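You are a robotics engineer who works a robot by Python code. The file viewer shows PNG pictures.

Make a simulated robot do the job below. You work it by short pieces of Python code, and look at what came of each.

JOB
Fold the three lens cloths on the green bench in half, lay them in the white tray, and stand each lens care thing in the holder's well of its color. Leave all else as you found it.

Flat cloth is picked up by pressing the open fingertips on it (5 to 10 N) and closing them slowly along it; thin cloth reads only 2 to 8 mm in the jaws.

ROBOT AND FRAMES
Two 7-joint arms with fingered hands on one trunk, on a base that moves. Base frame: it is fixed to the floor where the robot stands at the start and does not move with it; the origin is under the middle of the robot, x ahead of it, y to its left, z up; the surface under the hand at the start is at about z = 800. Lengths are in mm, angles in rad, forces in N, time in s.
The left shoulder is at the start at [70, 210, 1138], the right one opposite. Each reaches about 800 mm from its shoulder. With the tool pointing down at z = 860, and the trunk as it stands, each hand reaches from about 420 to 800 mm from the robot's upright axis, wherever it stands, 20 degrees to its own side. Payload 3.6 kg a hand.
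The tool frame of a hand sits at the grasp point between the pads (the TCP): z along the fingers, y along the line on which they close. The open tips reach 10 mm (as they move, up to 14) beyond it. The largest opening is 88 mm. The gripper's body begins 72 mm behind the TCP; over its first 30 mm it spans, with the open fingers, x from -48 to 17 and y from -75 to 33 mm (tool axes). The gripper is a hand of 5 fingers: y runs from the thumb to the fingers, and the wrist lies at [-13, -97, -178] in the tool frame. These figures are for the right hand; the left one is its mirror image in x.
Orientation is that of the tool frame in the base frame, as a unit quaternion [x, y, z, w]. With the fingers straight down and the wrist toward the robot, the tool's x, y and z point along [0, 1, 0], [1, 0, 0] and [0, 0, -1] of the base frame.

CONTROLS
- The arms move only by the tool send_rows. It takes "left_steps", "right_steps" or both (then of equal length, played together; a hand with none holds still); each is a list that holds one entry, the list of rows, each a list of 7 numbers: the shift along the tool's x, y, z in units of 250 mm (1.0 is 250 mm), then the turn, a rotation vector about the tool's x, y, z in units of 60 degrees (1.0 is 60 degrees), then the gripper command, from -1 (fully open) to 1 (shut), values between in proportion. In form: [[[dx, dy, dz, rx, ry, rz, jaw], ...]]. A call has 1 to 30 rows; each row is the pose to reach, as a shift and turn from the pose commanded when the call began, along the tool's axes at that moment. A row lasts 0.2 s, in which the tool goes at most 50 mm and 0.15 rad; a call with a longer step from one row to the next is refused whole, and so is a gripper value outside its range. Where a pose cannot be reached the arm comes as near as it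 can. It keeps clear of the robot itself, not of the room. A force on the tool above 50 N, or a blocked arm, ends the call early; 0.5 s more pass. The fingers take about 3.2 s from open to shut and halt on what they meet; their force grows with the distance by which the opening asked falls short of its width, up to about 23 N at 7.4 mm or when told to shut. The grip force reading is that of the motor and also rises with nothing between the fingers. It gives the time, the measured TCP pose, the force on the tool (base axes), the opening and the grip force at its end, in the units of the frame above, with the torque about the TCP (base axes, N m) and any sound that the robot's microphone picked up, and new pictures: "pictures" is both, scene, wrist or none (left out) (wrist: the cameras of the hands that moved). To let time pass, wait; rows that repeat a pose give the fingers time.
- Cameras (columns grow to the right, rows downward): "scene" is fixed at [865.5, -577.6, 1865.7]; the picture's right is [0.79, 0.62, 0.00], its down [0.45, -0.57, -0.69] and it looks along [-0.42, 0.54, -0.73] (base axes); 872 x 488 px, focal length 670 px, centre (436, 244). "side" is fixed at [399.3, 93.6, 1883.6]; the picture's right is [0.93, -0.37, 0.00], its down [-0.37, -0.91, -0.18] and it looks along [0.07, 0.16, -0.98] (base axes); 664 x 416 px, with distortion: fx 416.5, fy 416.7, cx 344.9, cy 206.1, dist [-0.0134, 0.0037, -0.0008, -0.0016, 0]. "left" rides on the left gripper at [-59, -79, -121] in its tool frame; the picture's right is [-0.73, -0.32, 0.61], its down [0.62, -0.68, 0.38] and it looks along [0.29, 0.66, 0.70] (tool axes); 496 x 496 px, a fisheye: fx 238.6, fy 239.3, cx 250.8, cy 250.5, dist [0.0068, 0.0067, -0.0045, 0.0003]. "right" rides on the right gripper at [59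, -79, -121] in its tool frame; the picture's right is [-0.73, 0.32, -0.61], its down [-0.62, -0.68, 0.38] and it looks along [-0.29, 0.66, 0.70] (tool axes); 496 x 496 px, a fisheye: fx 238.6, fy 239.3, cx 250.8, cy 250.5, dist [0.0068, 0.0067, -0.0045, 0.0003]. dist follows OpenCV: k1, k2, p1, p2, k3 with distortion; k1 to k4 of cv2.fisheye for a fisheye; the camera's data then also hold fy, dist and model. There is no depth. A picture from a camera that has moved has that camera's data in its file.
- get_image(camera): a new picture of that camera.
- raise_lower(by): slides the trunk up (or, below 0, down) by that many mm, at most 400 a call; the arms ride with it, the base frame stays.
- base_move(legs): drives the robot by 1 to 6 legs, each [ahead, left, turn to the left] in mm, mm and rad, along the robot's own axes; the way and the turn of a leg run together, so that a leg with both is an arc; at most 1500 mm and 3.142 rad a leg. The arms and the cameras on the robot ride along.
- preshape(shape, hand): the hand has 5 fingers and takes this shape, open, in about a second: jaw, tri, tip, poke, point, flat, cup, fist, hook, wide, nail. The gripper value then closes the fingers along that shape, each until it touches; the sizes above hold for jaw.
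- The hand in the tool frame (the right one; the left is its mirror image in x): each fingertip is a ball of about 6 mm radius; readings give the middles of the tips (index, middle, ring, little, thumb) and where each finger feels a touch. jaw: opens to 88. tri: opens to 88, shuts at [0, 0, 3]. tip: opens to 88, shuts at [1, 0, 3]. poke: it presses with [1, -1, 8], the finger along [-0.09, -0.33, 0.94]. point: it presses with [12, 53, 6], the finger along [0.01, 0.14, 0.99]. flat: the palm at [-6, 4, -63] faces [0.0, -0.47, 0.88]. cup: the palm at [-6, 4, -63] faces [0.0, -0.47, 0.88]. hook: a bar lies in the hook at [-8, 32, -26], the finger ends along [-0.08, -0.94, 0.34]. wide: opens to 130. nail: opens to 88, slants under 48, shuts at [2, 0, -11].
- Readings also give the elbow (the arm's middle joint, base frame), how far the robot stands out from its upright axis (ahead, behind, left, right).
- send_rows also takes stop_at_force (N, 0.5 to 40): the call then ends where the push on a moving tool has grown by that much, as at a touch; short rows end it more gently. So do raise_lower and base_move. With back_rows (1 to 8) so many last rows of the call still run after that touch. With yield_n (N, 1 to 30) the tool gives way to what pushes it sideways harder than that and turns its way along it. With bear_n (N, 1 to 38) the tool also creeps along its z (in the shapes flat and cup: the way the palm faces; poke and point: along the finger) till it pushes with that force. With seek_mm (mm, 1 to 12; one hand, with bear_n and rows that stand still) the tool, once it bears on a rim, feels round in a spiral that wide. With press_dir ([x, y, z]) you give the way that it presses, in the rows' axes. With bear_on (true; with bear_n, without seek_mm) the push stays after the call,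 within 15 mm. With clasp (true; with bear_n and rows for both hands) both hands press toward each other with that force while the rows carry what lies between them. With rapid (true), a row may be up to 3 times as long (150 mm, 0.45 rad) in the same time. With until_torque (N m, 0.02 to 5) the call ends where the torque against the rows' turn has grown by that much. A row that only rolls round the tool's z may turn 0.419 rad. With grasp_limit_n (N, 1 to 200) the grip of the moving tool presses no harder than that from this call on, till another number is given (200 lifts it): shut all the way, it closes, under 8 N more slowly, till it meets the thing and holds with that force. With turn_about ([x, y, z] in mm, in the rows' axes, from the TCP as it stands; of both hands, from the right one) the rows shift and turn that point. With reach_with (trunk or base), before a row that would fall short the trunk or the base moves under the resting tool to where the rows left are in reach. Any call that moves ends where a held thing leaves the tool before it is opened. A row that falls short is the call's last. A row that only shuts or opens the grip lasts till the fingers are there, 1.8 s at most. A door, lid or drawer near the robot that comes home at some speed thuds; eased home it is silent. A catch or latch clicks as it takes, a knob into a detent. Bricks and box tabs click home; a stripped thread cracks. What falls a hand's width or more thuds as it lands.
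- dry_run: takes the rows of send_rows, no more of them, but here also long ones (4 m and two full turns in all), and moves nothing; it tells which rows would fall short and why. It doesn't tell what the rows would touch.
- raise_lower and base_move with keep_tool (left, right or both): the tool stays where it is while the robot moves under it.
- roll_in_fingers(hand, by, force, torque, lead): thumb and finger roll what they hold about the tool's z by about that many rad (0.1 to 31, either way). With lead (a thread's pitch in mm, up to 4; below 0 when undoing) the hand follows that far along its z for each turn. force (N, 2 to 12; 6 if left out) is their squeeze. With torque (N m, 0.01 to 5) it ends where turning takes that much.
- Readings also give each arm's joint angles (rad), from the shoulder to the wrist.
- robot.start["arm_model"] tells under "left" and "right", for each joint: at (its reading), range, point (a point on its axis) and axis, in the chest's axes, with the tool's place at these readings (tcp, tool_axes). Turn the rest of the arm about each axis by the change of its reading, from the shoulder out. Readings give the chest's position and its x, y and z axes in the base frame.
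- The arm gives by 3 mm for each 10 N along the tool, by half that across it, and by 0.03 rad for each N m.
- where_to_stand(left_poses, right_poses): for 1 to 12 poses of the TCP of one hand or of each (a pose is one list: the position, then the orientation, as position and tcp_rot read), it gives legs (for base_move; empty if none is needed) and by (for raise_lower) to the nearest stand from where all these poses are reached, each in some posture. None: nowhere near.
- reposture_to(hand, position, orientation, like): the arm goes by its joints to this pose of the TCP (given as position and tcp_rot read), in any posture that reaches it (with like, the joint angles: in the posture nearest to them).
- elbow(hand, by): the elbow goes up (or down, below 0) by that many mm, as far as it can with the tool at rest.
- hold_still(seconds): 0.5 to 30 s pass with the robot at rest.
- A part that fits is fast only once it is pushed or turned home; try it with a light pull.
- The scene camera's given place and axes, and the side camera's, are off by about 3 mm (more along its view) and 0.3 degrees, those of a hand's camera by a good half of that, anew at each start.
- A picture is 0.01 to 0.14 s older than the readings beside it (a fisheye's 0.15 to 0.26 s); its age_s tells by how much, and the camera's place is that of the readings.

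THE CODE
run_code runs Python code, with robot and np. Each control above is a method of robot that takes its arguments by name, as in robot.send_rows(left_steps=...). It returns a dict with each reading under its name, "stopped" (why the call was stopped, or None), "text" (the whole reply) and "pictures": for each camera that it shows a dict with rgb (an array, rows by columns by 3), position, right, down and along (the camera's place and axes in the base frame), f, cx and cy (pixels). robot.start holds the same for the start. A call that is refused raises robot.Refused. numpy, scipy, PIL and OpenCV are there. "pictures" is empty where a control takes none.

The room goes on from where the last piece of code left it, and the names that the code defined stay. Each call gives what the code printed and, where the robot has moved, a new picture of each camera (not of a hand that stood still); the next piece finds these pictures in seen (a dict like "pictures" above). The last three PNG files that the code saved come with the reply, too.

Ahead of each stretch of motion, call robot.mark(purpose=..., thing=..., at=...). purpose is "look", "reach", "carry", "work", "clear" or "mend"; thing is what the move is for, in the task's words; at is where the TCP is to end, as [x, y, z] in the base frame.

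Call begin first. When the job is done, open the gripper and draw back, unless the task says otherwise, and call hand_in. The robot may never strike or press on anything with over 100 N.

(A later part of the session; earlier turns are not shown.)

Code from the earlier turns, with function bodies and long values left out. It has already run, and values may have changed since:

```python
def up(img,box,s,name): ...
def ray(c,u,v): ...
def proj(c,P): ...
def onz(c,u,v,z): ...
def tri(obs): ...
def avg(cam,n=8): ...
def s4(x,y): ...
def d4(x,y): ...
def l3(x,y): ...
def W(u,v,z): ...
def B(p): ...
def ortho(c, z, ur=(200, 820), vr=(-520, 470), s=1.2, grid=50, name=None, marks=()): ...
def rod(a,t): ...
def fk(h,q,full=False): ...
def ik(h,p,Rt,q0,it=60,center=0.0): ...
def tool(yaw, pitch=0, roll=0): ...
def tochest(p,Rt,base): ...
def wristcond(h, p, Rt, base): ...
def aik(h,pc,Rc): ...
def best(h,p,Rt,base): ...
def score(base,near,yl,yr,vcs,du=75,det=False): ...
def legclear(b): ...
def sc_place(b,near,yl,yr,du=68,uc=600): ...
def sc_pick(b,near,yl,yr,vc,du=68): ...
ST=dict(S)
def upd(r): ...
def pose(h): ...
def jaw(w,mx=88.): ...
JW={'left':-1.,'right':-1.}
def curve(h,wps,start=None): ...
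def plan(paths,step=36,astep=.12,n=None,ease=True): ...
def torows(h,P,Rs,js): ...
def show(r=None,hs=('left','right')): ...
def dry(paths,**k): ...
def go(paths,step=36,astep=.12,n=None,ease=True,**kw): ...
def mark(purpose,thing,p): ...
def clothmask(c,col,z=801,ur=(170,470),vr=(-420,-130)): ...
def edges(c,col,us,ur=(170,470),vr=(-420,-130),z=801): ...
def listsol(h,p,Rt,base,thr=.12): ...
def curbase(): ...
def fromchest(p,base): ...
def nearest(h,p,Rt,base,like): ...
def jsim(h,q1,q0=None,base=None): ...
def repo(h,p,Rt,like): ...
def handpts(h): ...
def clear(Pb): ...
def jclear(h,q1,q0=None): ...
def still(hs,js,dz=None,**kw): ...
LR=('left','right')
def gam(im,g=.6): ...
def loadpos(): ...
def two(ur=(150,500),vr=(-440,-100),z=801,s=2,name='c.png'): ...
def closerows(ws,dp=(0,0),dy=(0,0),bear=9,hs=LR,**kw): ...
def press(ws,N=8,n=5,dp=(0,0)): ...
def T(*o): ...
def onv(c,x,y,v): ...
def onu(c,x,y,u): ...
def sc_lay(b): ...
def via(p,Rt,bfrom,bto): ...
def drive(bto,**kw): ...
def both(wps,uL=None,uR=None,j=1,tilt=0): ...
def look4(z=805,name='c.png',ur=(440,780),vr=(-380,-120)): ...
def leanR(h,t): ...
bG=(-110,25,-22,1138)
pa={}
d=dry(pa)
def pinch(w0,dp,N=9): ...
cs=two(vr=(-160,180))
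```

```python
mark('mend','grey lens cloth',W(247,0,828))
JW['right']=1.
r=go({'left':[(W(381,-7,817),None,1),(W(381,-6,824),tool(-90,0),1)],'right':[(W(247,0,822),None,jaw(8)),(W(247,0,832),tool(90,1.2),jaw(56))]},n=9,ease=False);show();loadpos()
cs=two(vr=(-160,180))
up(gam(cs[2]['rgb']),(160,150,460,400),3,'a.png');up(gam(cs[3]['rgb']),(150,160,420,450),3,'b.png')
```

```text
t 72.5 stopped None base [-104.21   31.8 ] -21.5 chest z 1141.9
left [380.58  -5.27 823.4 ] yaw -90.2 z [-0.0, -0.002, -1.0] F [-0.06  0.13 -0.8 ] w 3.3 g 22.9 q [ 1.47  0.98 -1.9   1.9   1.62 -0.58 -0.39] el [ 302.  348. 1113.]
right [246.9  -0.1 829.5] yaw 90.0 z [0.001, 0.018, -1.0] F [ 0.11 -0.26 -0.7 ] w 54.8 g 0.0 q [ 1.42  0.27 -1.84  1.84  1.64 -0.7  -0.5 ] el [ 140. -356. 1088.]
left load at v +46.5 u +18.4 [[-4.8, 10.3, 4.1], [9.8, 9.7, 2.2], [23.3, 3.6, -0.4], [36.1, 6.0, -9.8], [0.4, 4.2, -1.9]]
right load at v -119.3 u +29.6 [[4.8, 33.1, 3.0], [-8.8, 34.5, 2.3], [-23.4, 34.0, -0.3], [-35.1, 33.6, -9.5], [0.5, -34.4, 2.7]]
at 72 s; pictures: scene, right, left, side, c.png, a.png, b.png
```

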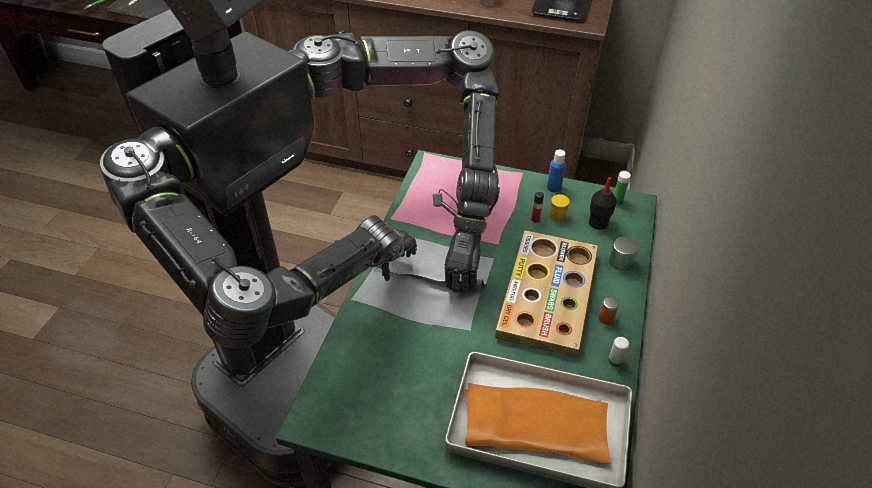

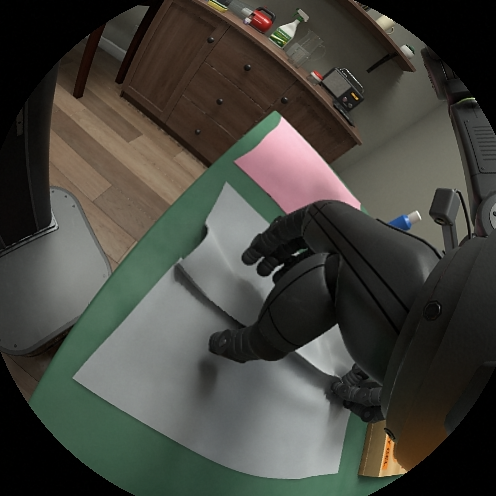

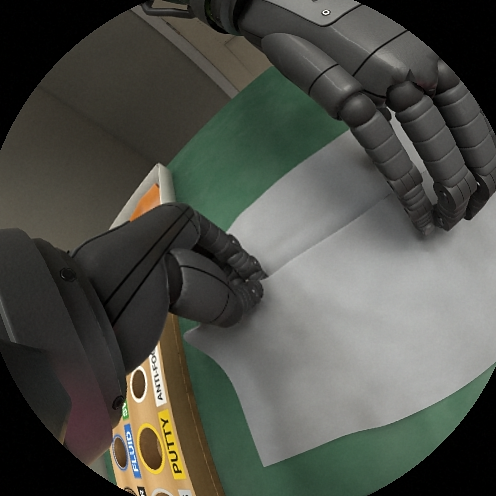

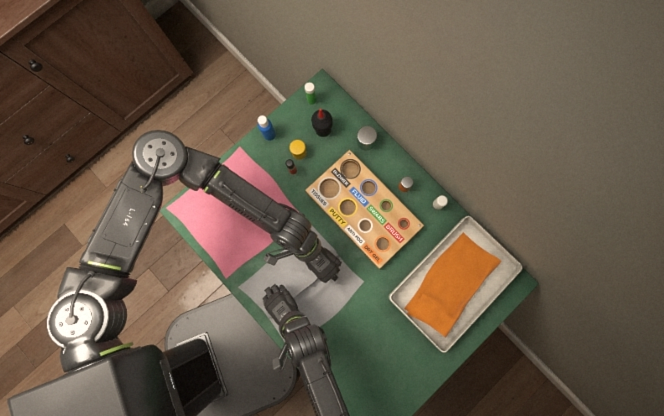

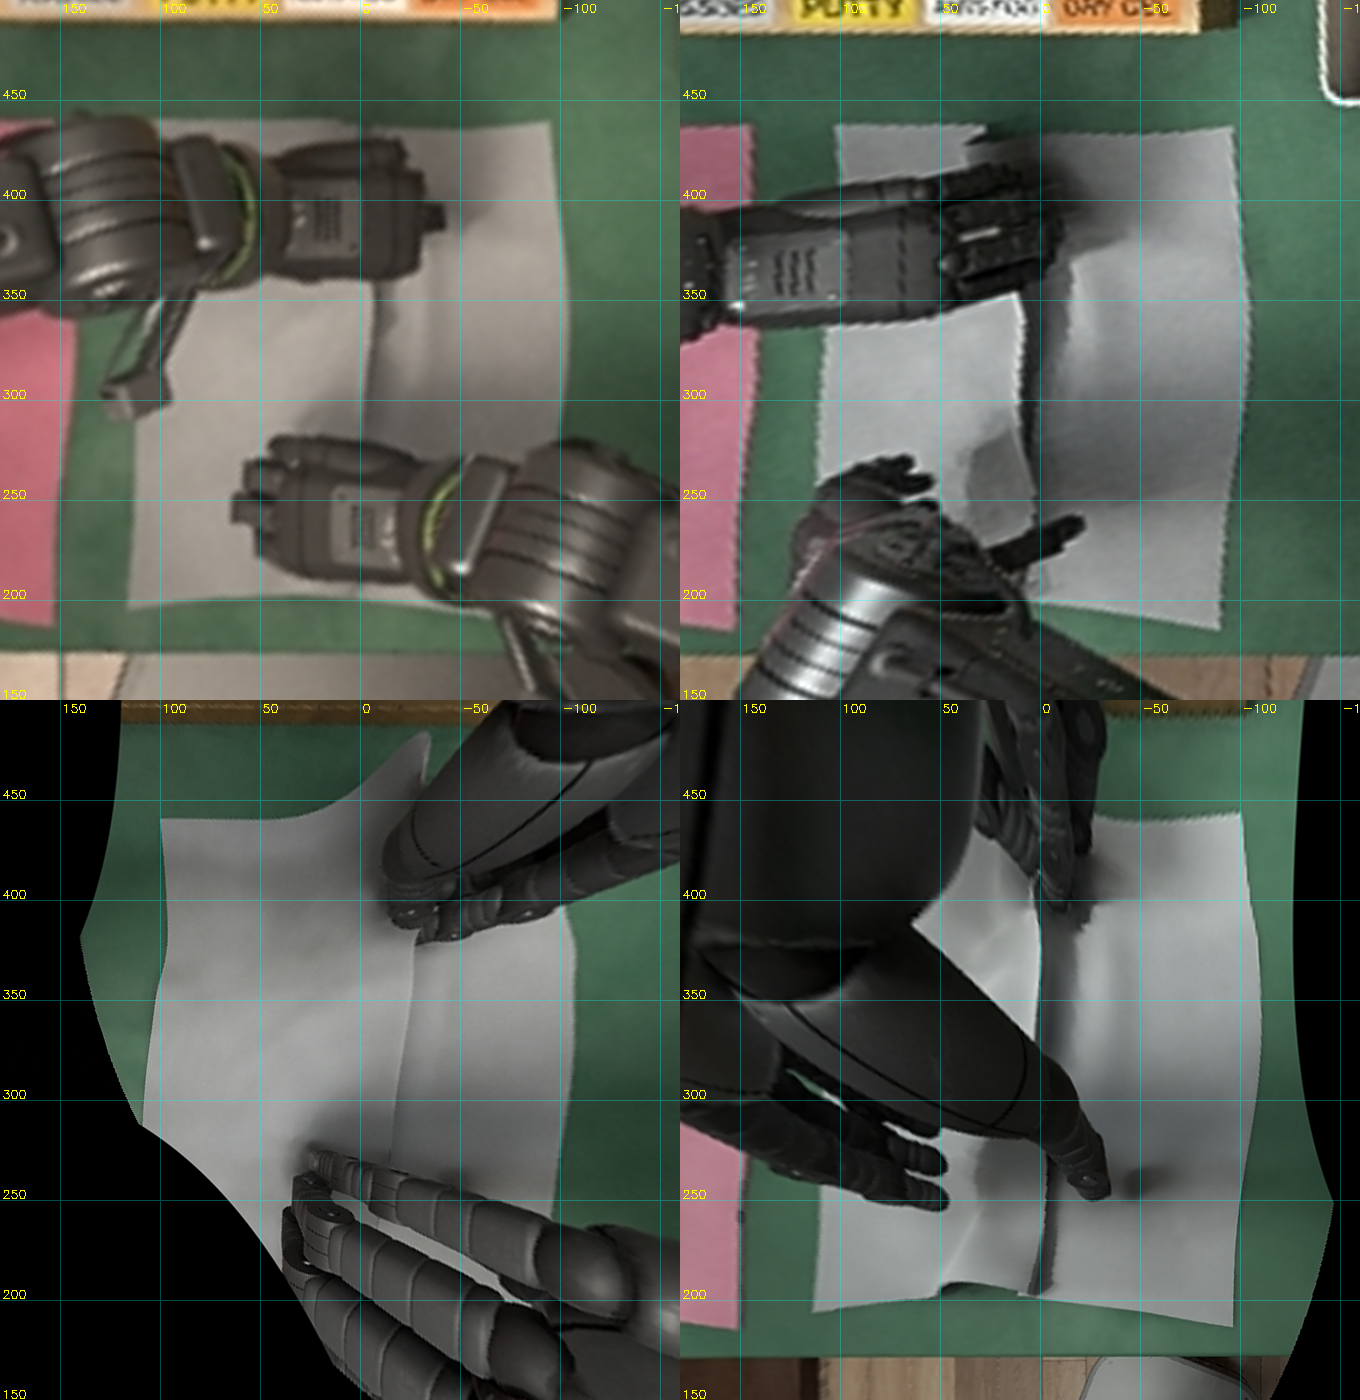

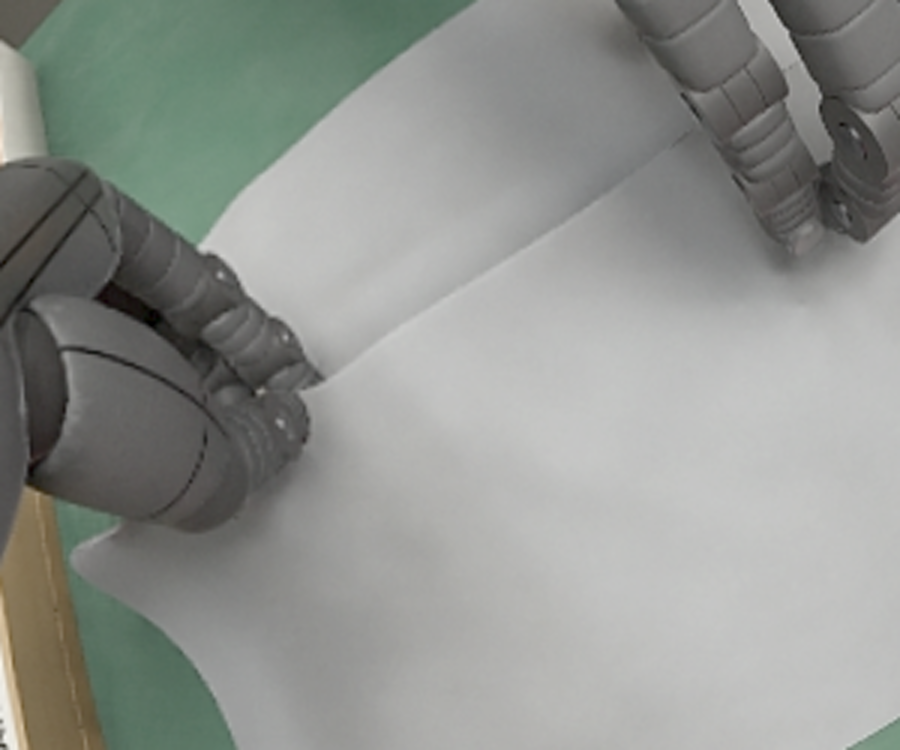

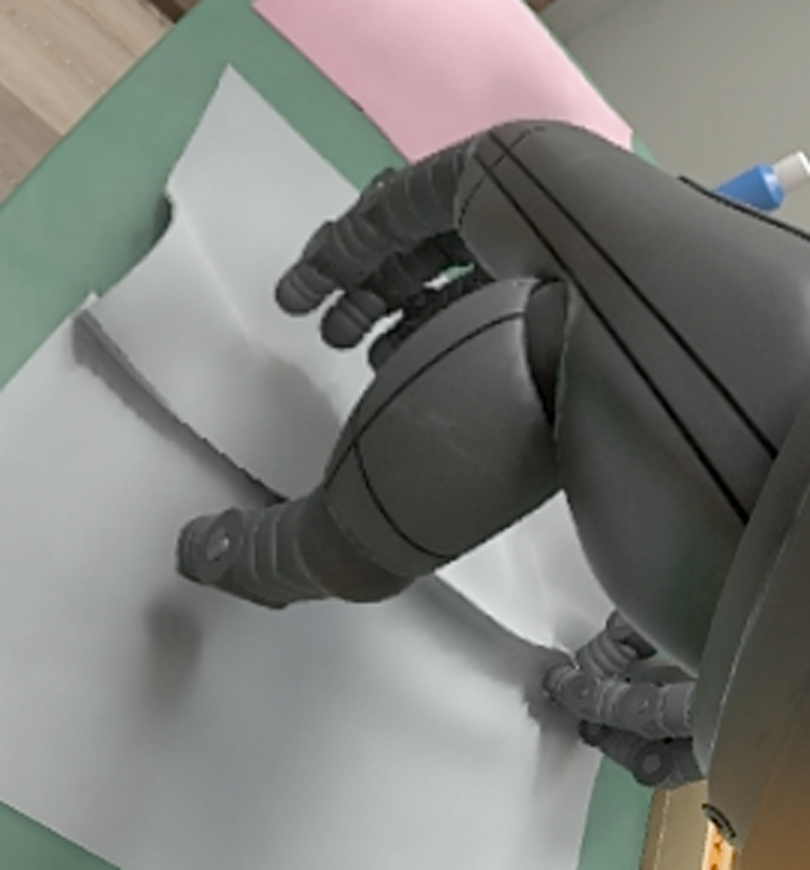

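```python
r=go({'left':[(W(383,-3,852),tool(-90,0),1)]},step=8);show()
cs=two(vr=(-160,180))
up(gam(cs[2]['rgb']),(160,150,460,400),3,'a.png');up(gam(cs[3]['rgb']),(150,160,420,450),3,'b.png')
```

```text
t 74.2 stopped None base [-104.21   31.8 ] -21.5 chest z 1141.9
left [383.05  -2.59 851.6 ] yaw -89.7 z [-0.003, 0.005, -1.0] F [-0.41  0.05 -0.6 ] w 3.3 g 22.7 q [ 1.52  1.01 -1.86  1.94  1.65 -0.65 -0.37] el [ 299.  355. 1123.]
right [246.9  -0.1 829.4] yaw 89.9 z [0.002, 0.02, -1.0] F [ 0.13 -0.48 -0.5 ] w 55.8 g 0.1 q [ 1.42  0.27 -1.84  1.84  1.64 -0.69 -0.5 ] el [ 140. -356. 1088.]
at 74 s; pictures: scene, left, side, c.png, a.png, b.png
```

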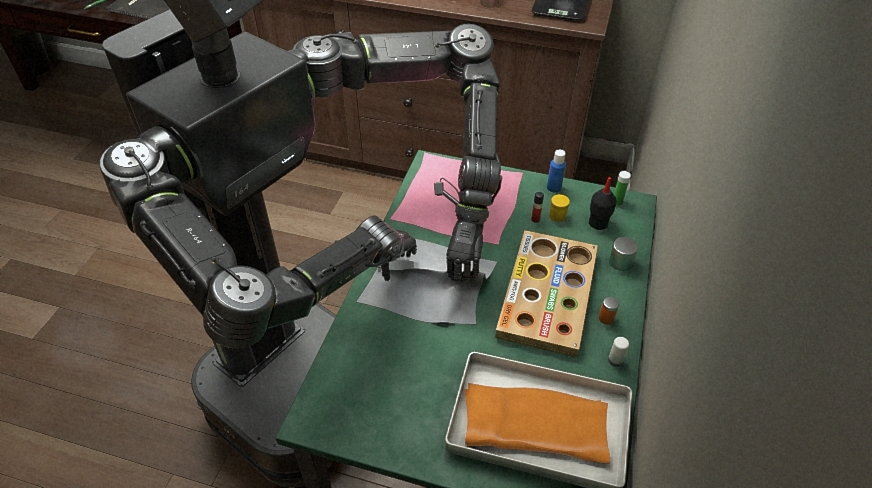

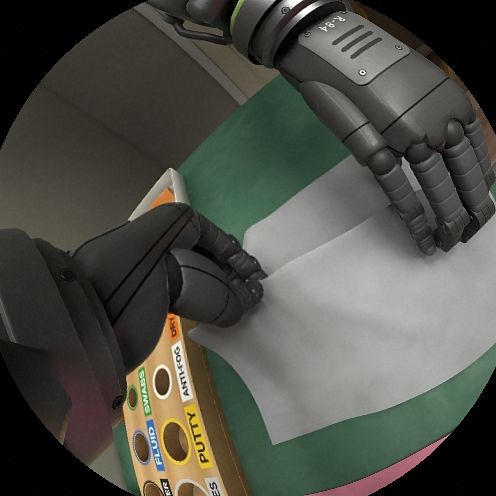

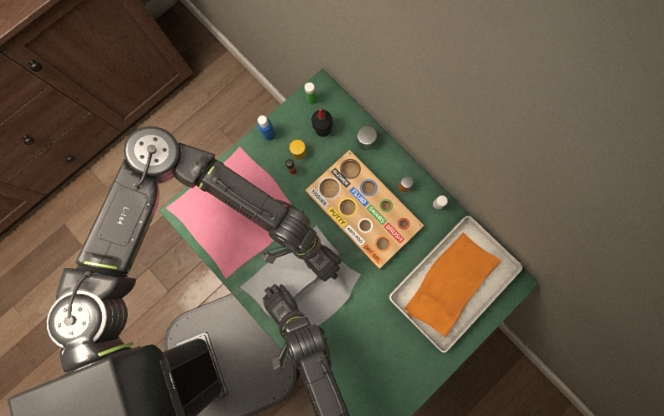

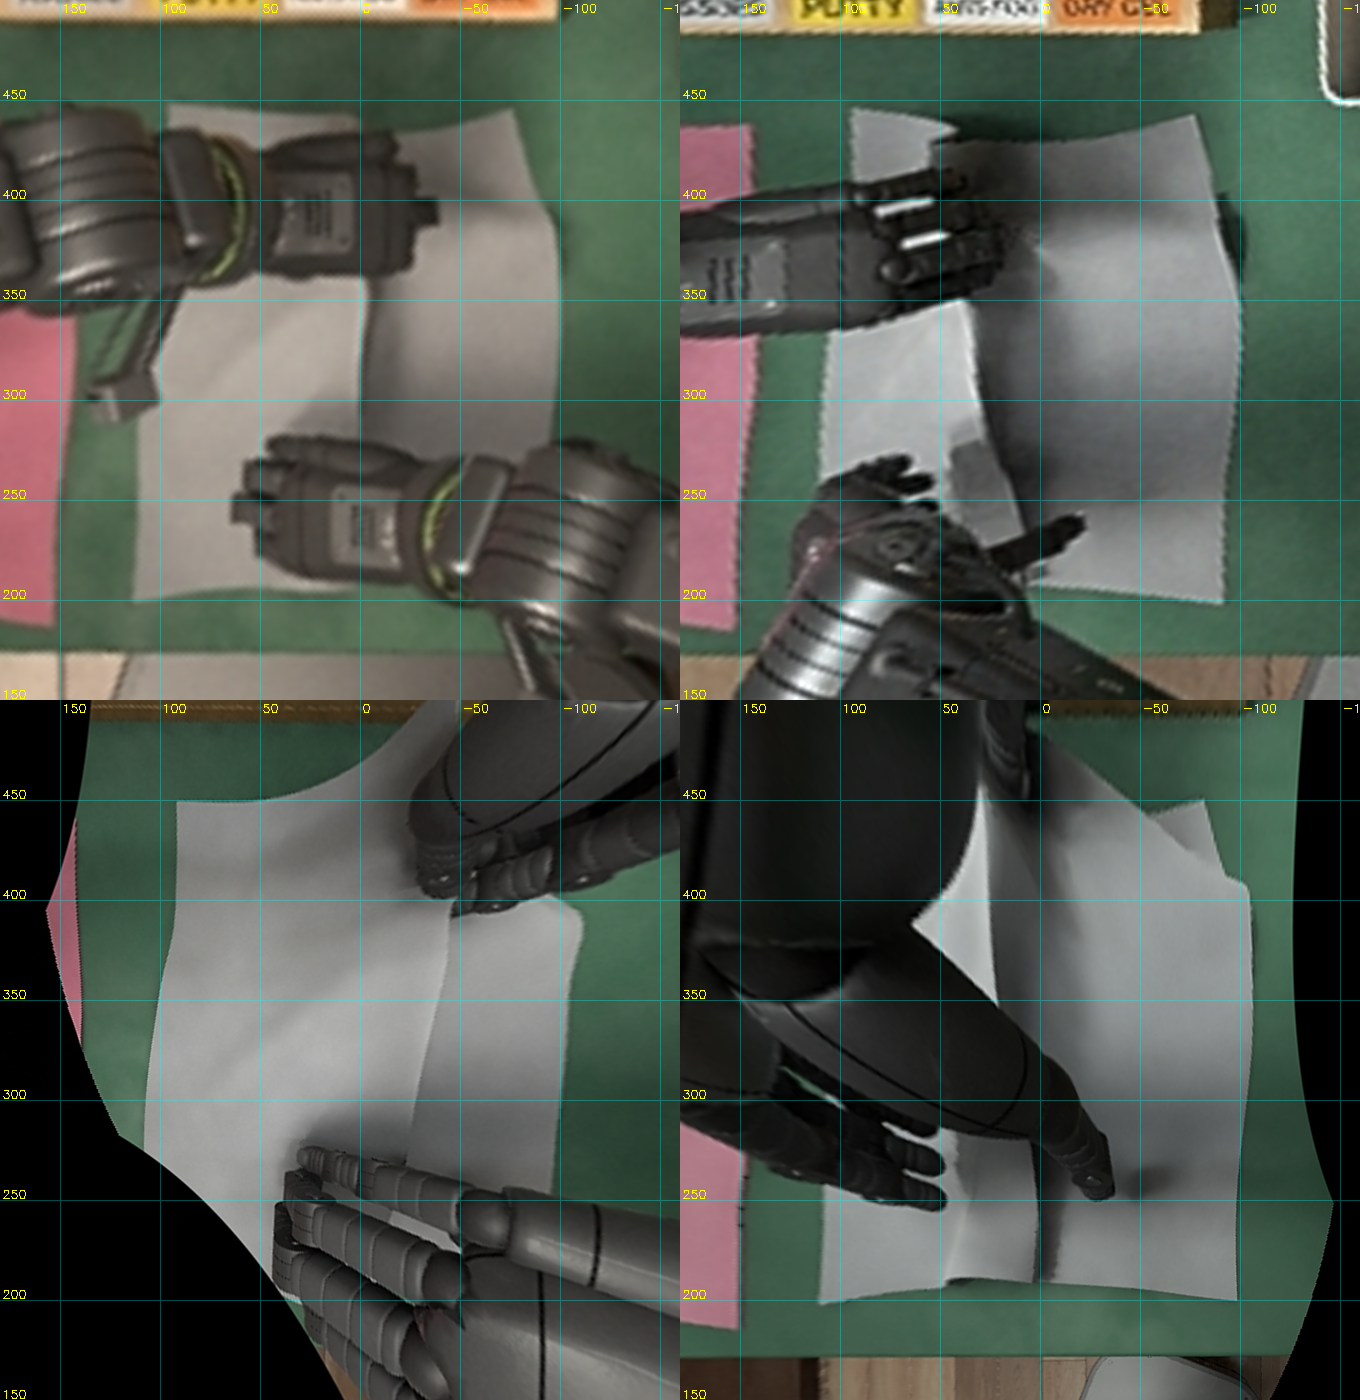

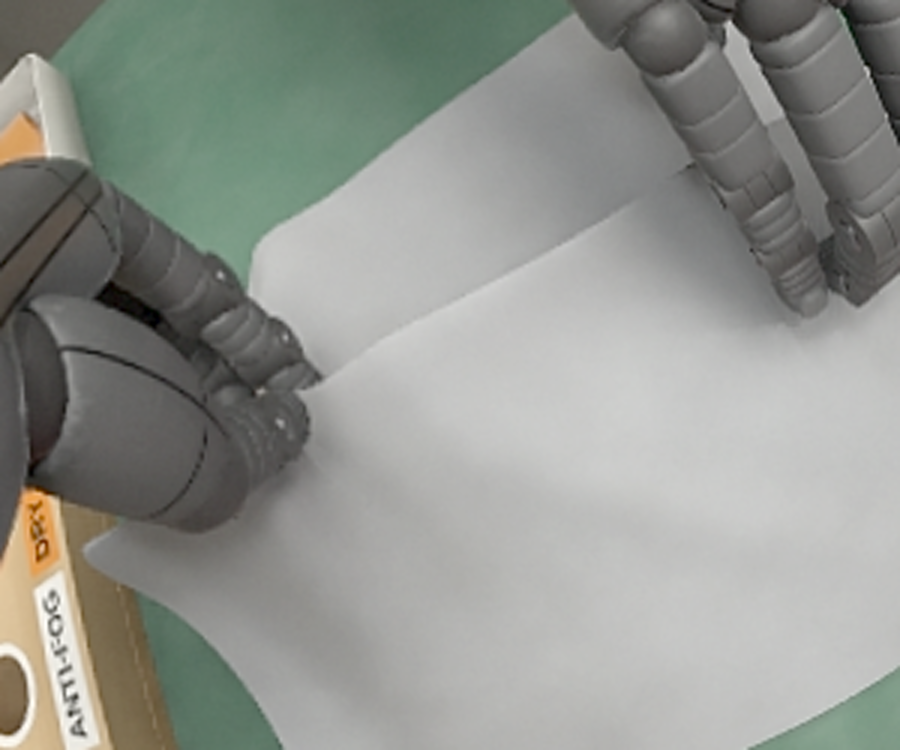

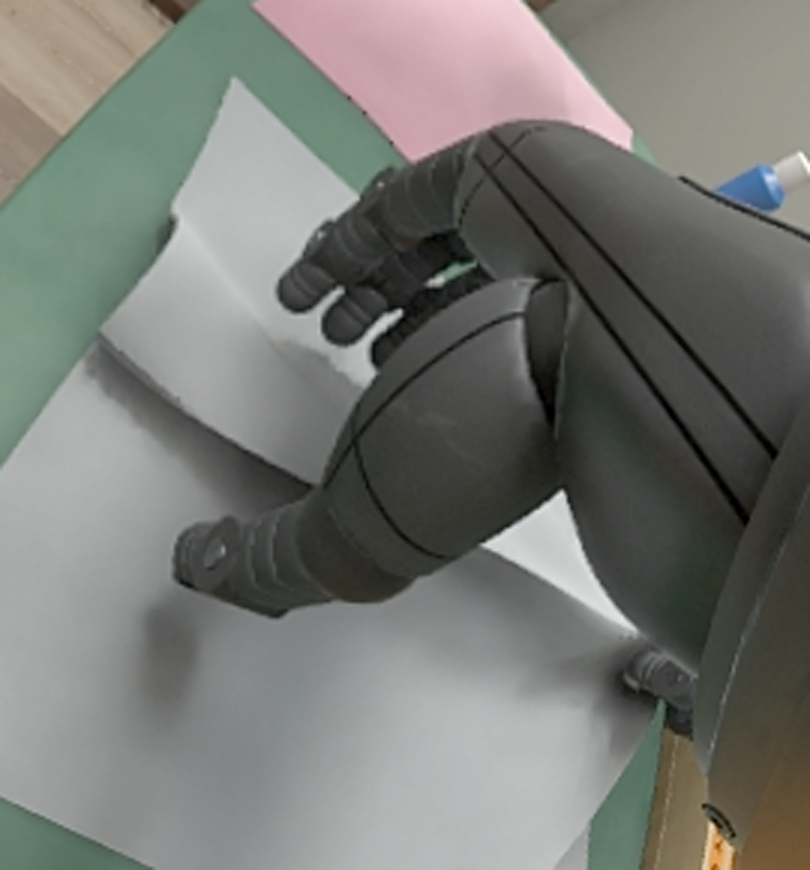

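```python
r=go({'left':[(W(380,8,882),tool(-90,0),1)]},step=8);show()
cs=two(vr=(-160,180))
up(gam(cs[2]['rgb']),(160,130,490,400),3,'a.png');up(gam(cs[3]['rgb']),(150,160,420,450),3,'b.png')
```

```text
t 76.0 stopped None base [-104.21   31.8 ] -21.5 chest z 1141.9
left [379.24   7.09 882.1 ] yaw -90.2 z [0.006, -0.001, -1.0] F [ 0.39 -0.37 -1.3 ] w 3.3 g 23.4 q [ 1.56  1.07 -1.83  2.    1.68 -0.71 -0.38] el [ 290.  370. 1133.]
right [246.9  -0.1 829.4] yaw 90.0 z [0.001, 0.018, -1.0] F [ 0.15 -0.17 -0.5 ] w 55.8 g 0.0 q [ 1.42  0.27 -1.84  1.84  1.64 -0.69 -0.5 ] el [ 140. -356. 1088.]
at 76 s; pictures: scene, left, side, c.png, a.png, b.png
```

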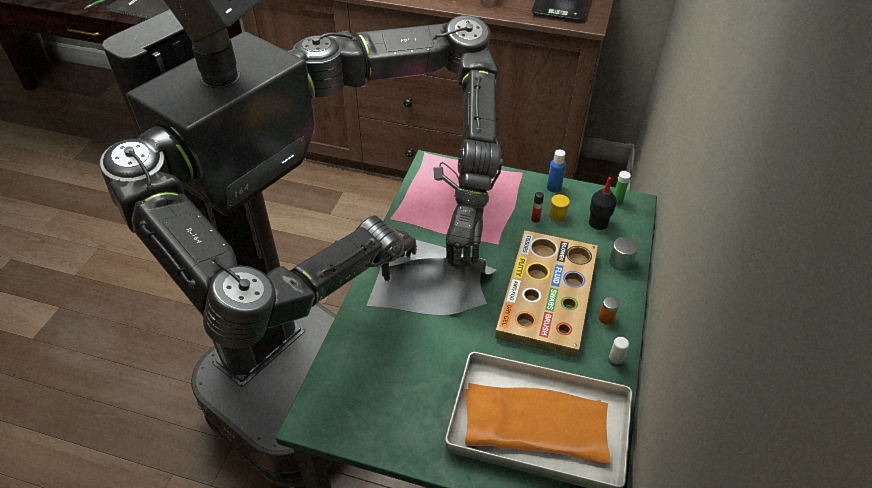

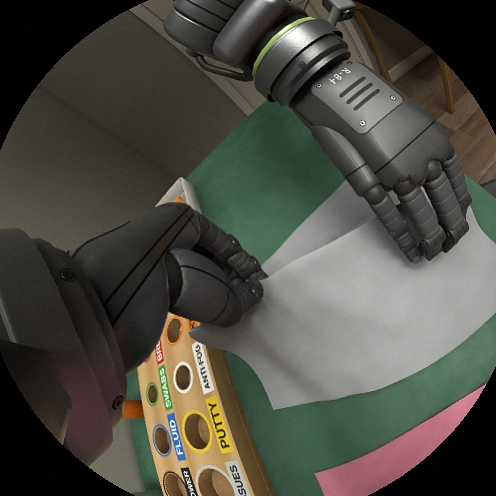

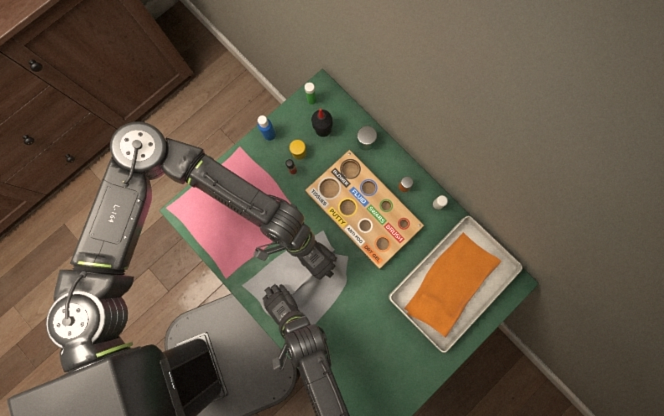

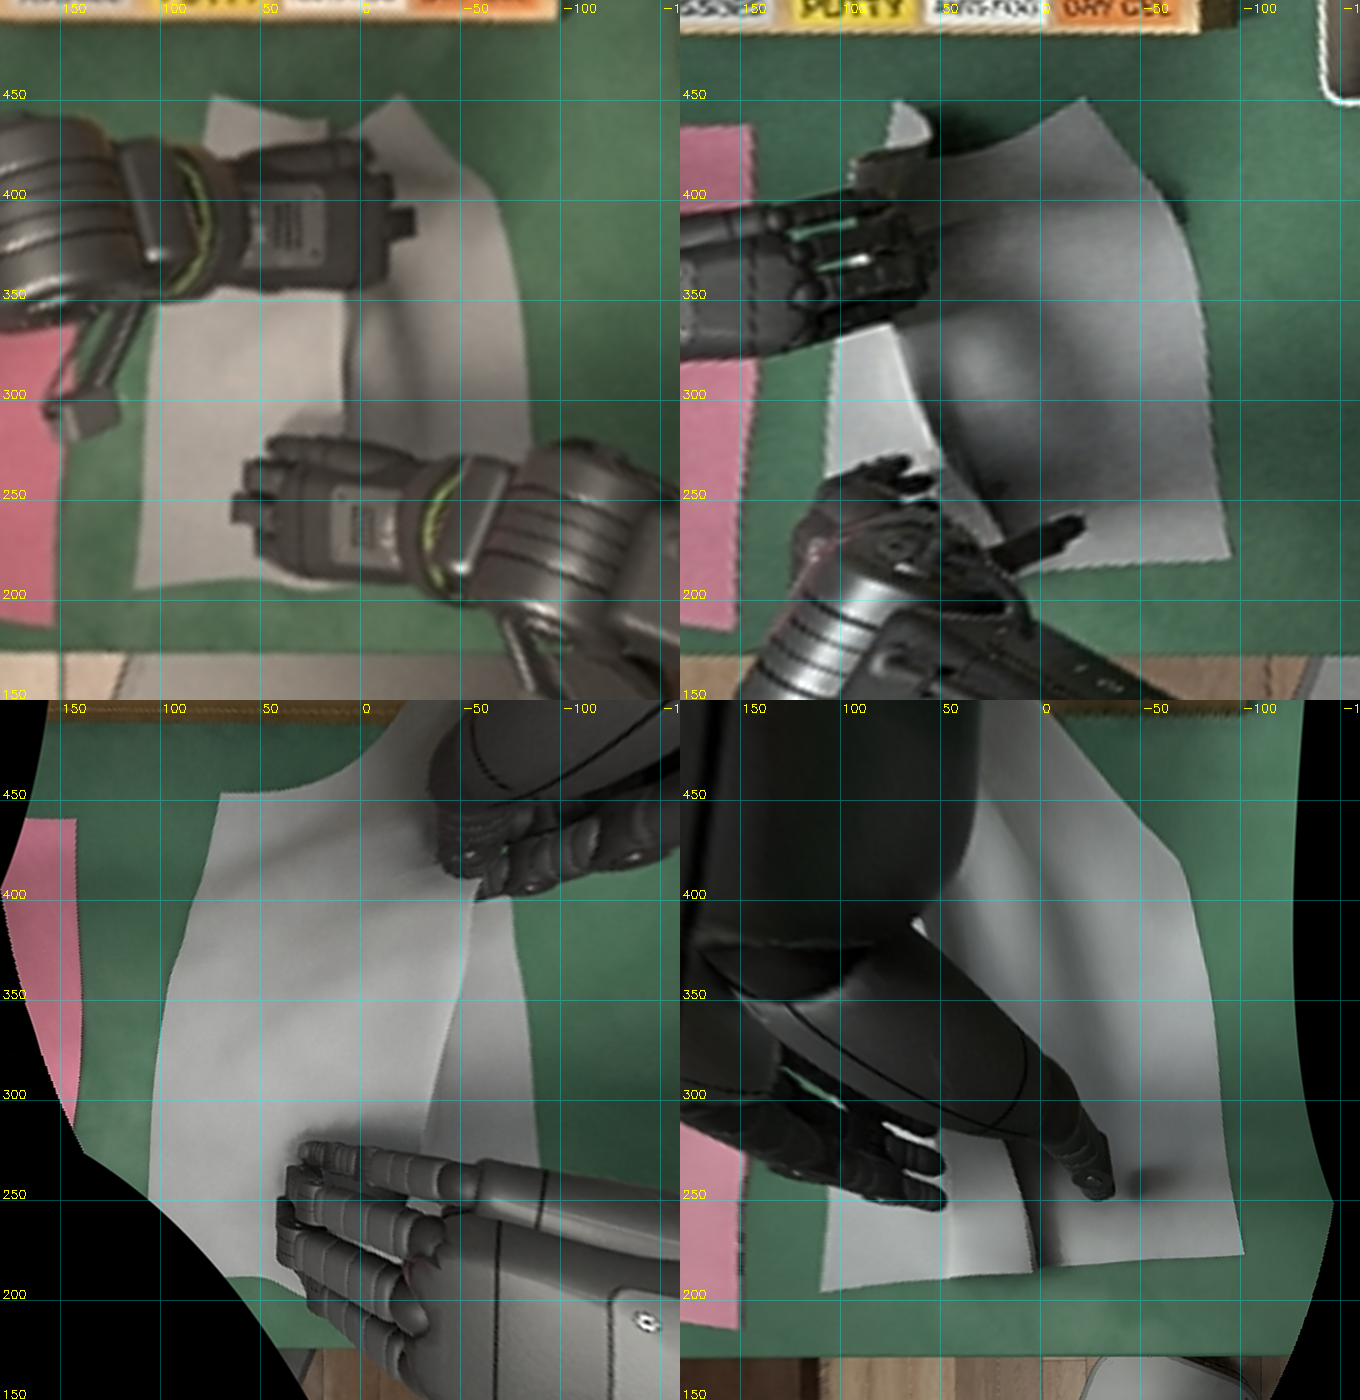

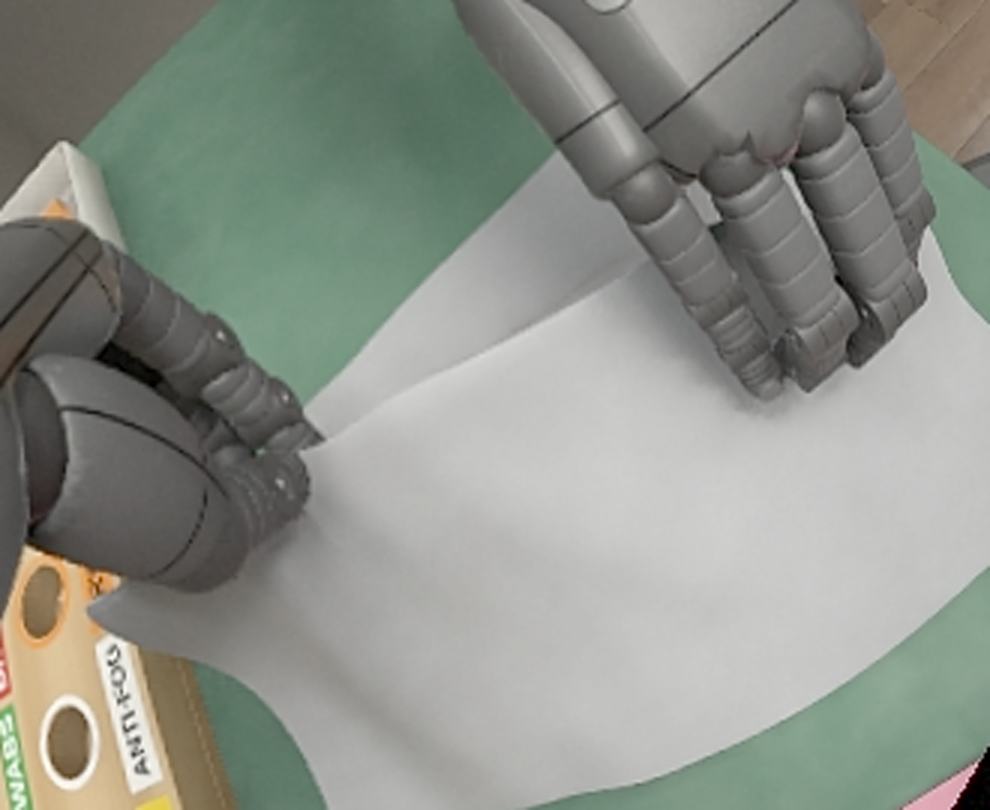

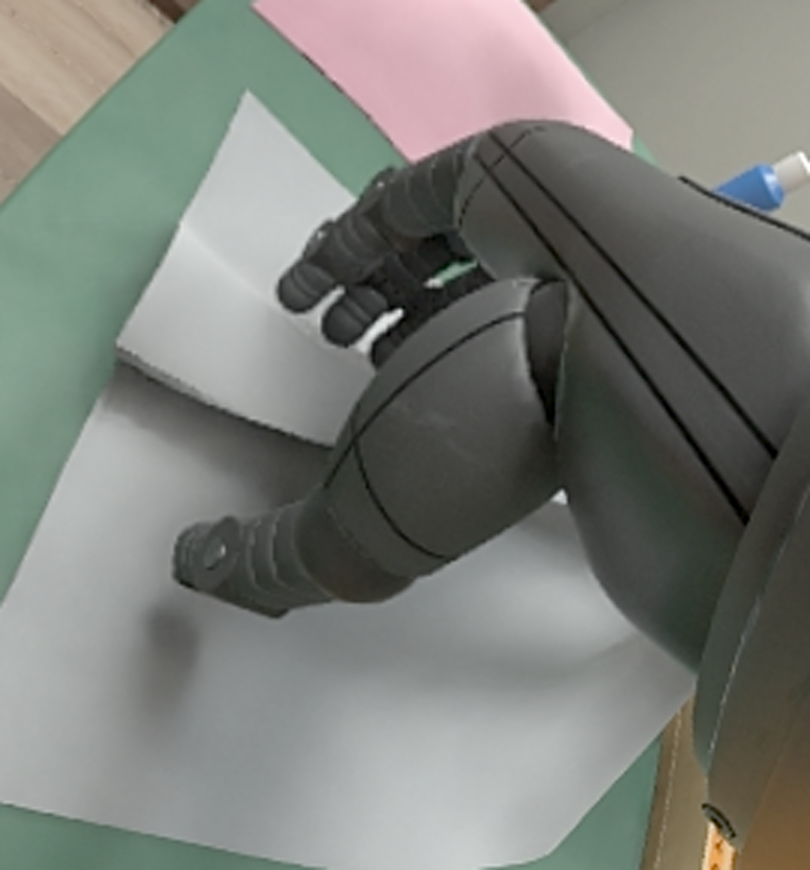

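```python
Rr=tool(90,5,-18);print(B(Rr[:,2]))
pa={'right':[(W(264,9,823),Rr,jaw(52))]}
d=dry(pa,step=8,astep=.08)
if 'short' not in d['text']:
    mark('mend','grey lens cloth',W(264,9,823))
    r=go(pa,step=8,astep=.08)
    c=avg('right',3);up(gam(c['rgb']),(150,160,420,450),3,'a.png')
    r=still(['right'],[1,1]);show();loadpos()
    cs=two(vr=(-160,180));up(gam(cs[3]['rgb']),(150,160,420,450),3,'b.png')
```

```text
[ 0.31  0.08 -0.95]
rows 7 every row is in reach
right fingertips at the last pose, as now bent (base frame): [[226.0, 135.0, 822.0], [238.0, 140.0, 826.0], [250.0, 144.0, 833.0], [258.0, 147.0, 847.0], [255.0, 74.0, 817.0]]
t 80.6 stopped None base [-104.21   31.8 ] -21.5 chest z 1141.5
left [379.37   7.15 882.  ] yaw -90.2 z [0.006, -0.001, -1.0] F [-0.05 -0.41 -1.  ] w 3.3 g 22.6 q [ 1.56  1.07 -1.83  2.    1.68 -0.72 -0.38] el [ 290.  370. 1133.]
right [263.64   8.76 823.4 ] yaw 90.3 z [0.307, 0.087, -0.948] F [0.54 0.54 0.9 ] w 0.0 g 22.8 q [ 1.37  0.32 -1.88  1.96  1.07 -0.52 -0.22] el [ 128. -368. 1074.]
left load at v -27.5 u +96.7 [[-4.8, 10.3, 4.1], [9.8, 9.7, 2.2], [23.3, 3.6, -0.4], [36.1, 6.0, -9.8], [0.4, 4.2, -1.9]]
right load at v -115.6 u -9.9 [[4.8, 3.5, 3.5], [-8.5, 2.7, 4.0], [-23.9, -0.1, 0.0], [-35.4, -0.8, -10.3], [-0.3, -8.9, 4.4]]
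at 81 s; pictures: scene, right, side, a.png, c.png, b.png
```

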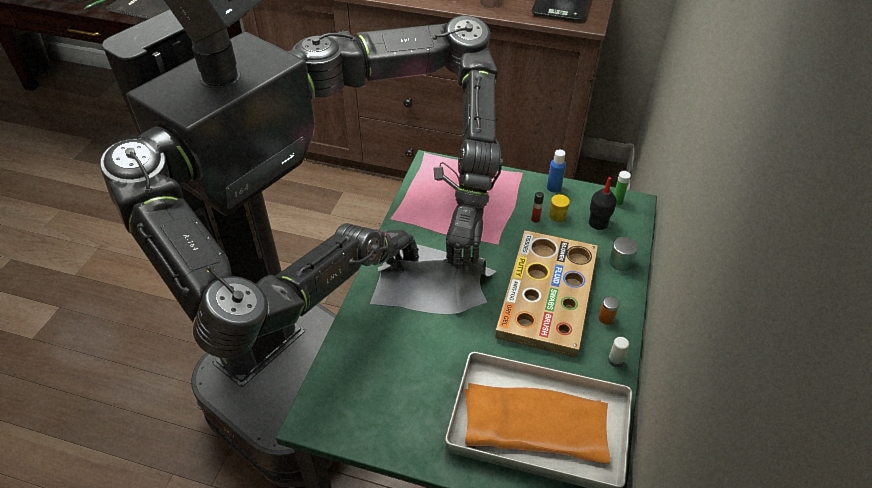

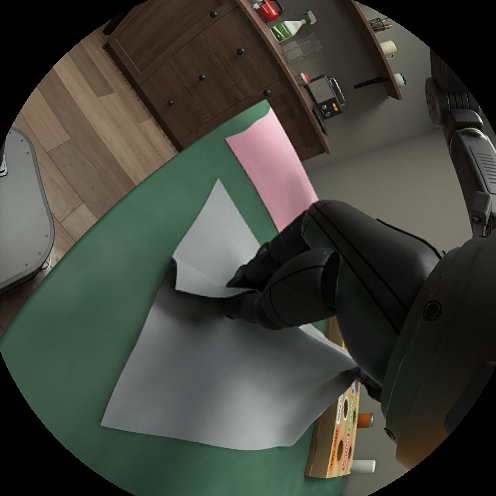

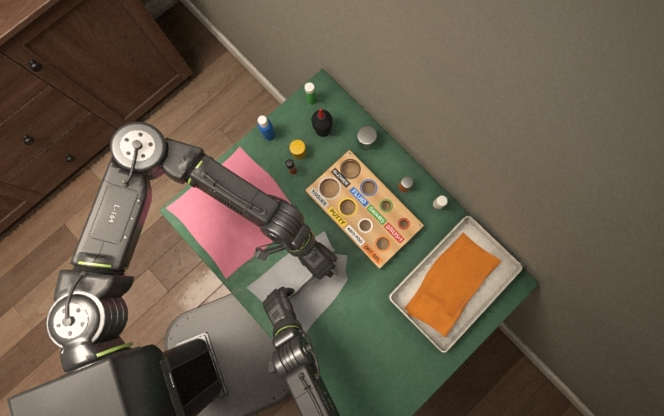

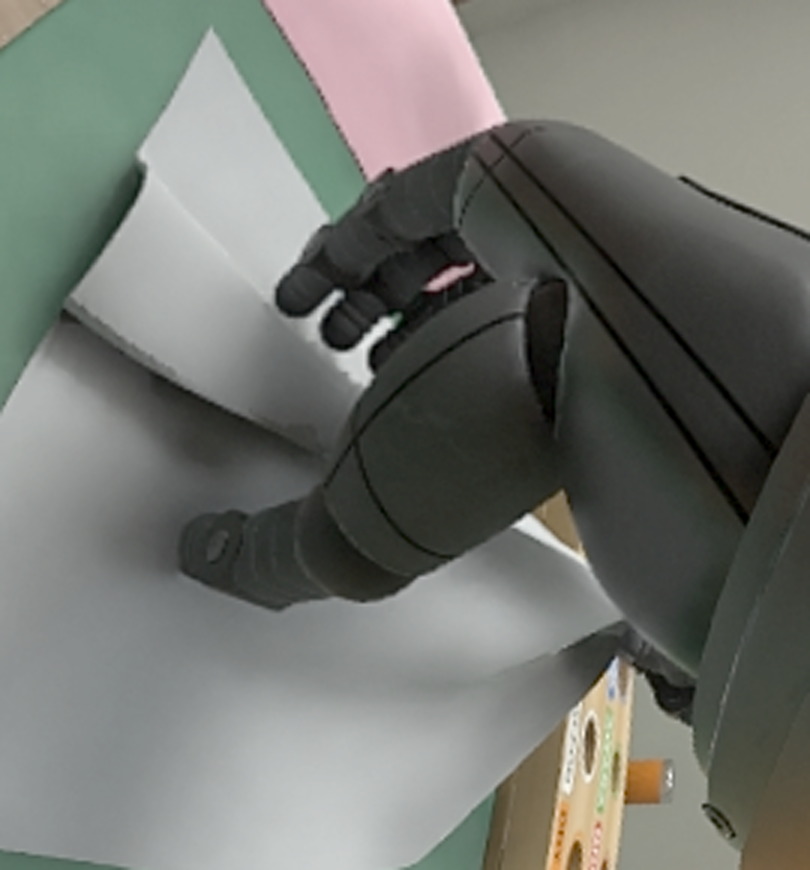

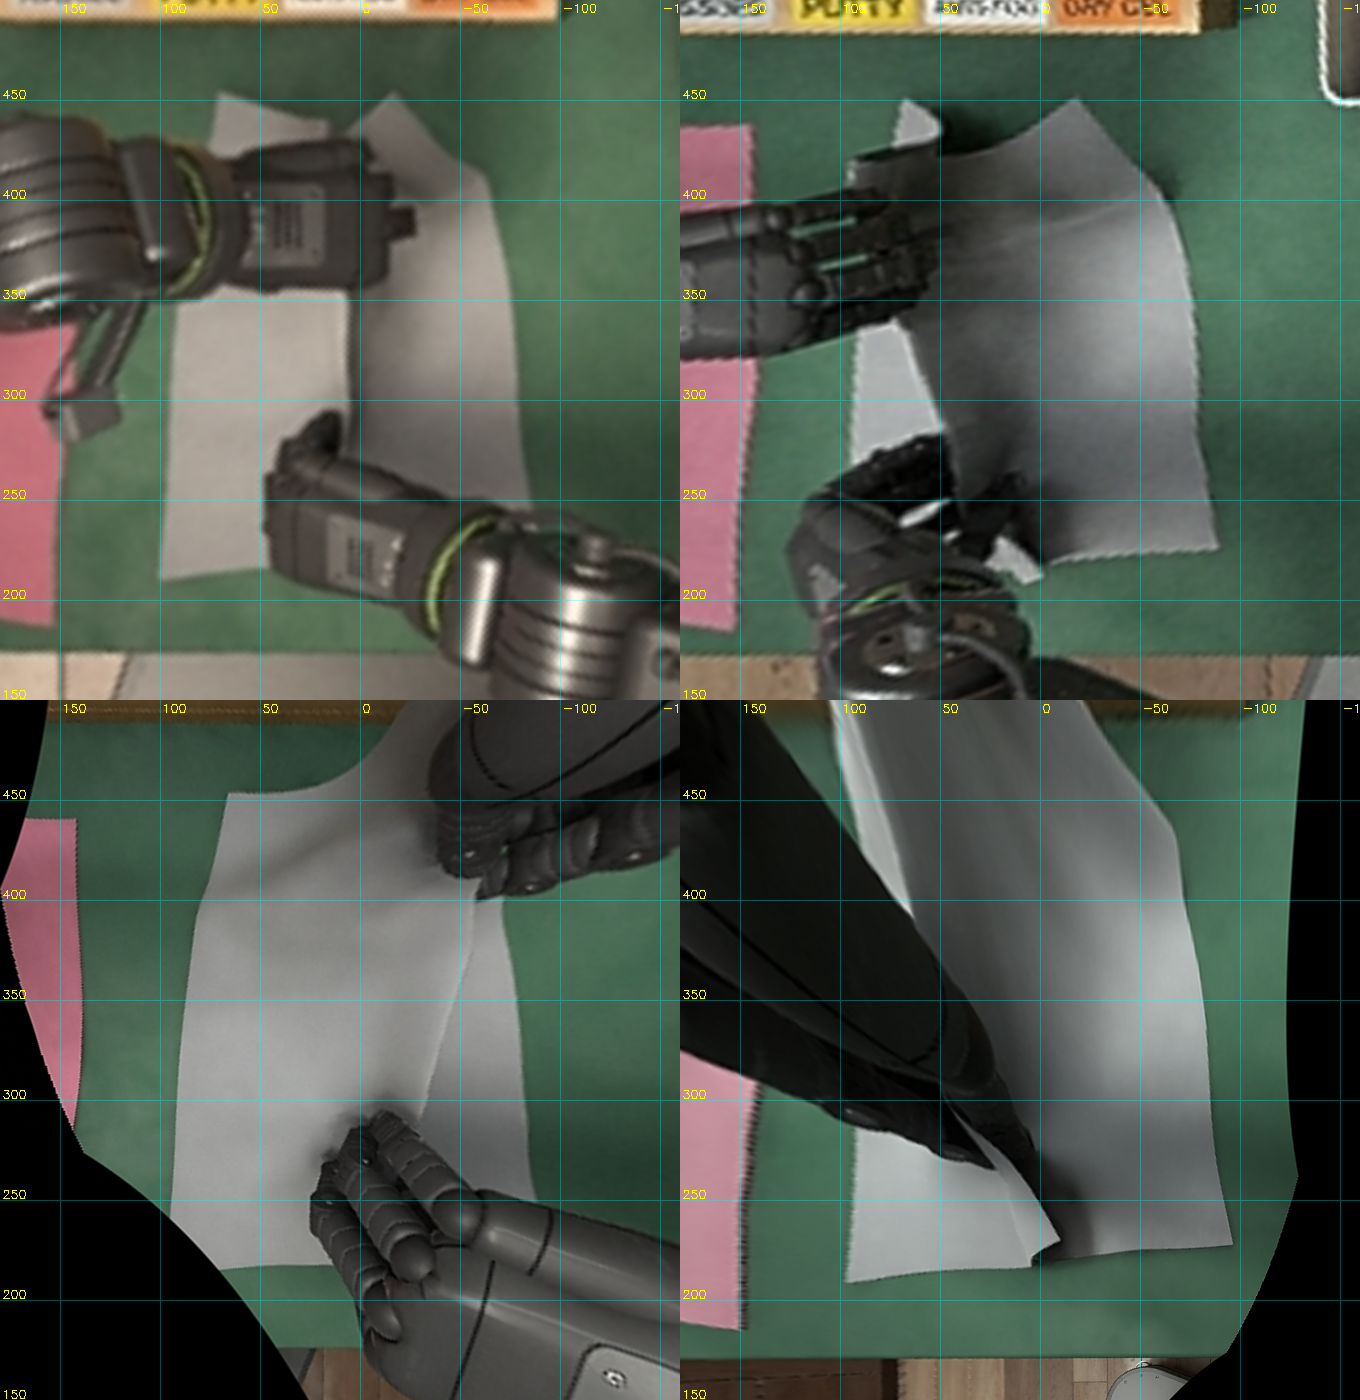

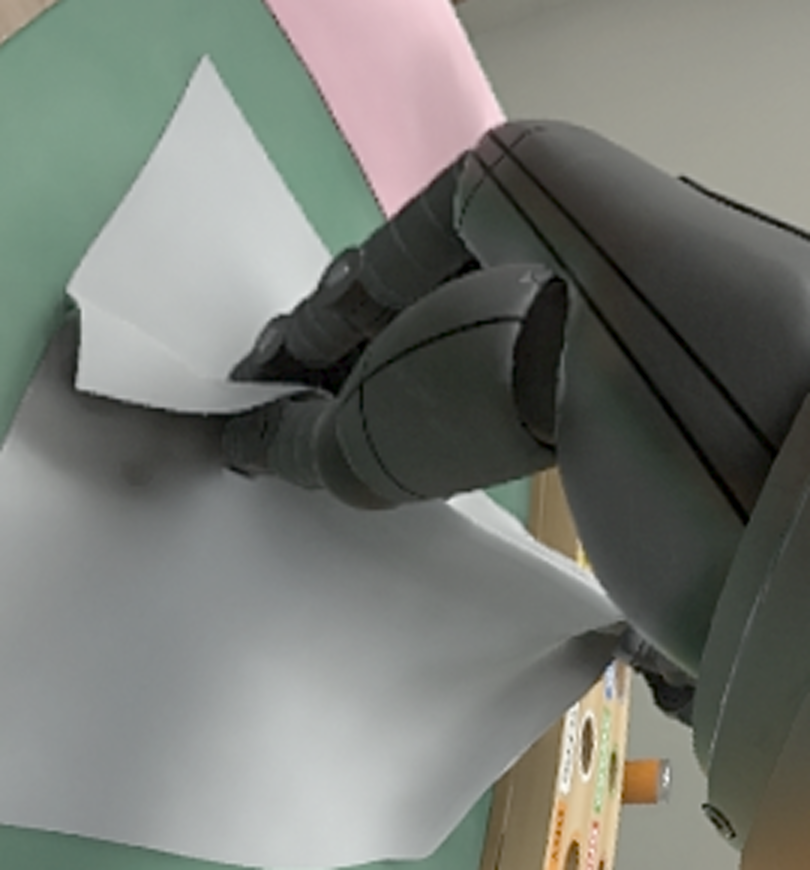

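```python
mark('work','grey lens cloth',W(315,7,960))
r=go({'left':[(W(381,7,892),None,1),(W(381,7,910),None,1),(W(381,7,962),tool(-90),1)],
      'right':[(W(258,8,855),tool(90,3,-10),1),(W(253,7,898),tool(90,0,-3),1),(W(252,7,956),tool(90),1)]},step=13)
show();print(ST['left_fingertips'],ST['right_fingertips'])
cs=[avg(k,3) for k in('side','scene','left','right')]
up(gam(cs[1]['rgb']),(350,170,530,330),5,'a.png');up(gam(cs[3]['rgb']),(110,200,400,440),3.5,'b.png');up(gam(cs[2]['rgb']),(180,110,496,420),3.2,'c.png')
```

```text
t 83.7 stopped None base [-104.21   31.8 ] -21.5 chest z 1146.1
left [380.78   7.45 961.9 ] yaw -89.7 z [0.004, -0.003, -1.0] F [-1.91 -0.21 -0.9 ] w 3.3 g 23.3 q [ 1.71  1.1  -1.75  2.04  1.8  -0.87 -0.34] el [ 285.  378. 1163.]
right [251.15   7.36 955.7 ] yaw 89.7 z [0.002, -0.0, -1.0] F [ 2.25 -0.03  0.3 ] w 0.0 g 23.0 q [ 1.64  0.27 -1.68  1.92  1.84 -0.85 -0.4 ] el [ 144. -357. 1165.]
[[-4.8, 10.3, 4.1], [9.8, 9.7, 2.2], [23.3, 3.6, -0.4], [36.1, 6.0, -9.8], [0.4, 4.2, -1.9]] [[4.4, 3.8, 3.8], [-8.5, 2.7, 4.0], [-23.9, -0.1, 0.0], [-35.4, -0.8, -10.3], [-0.7, -6.7, 3.9]]
at 84 s; pictures: scene, right, left, side, a.png, b.png, c.png
```

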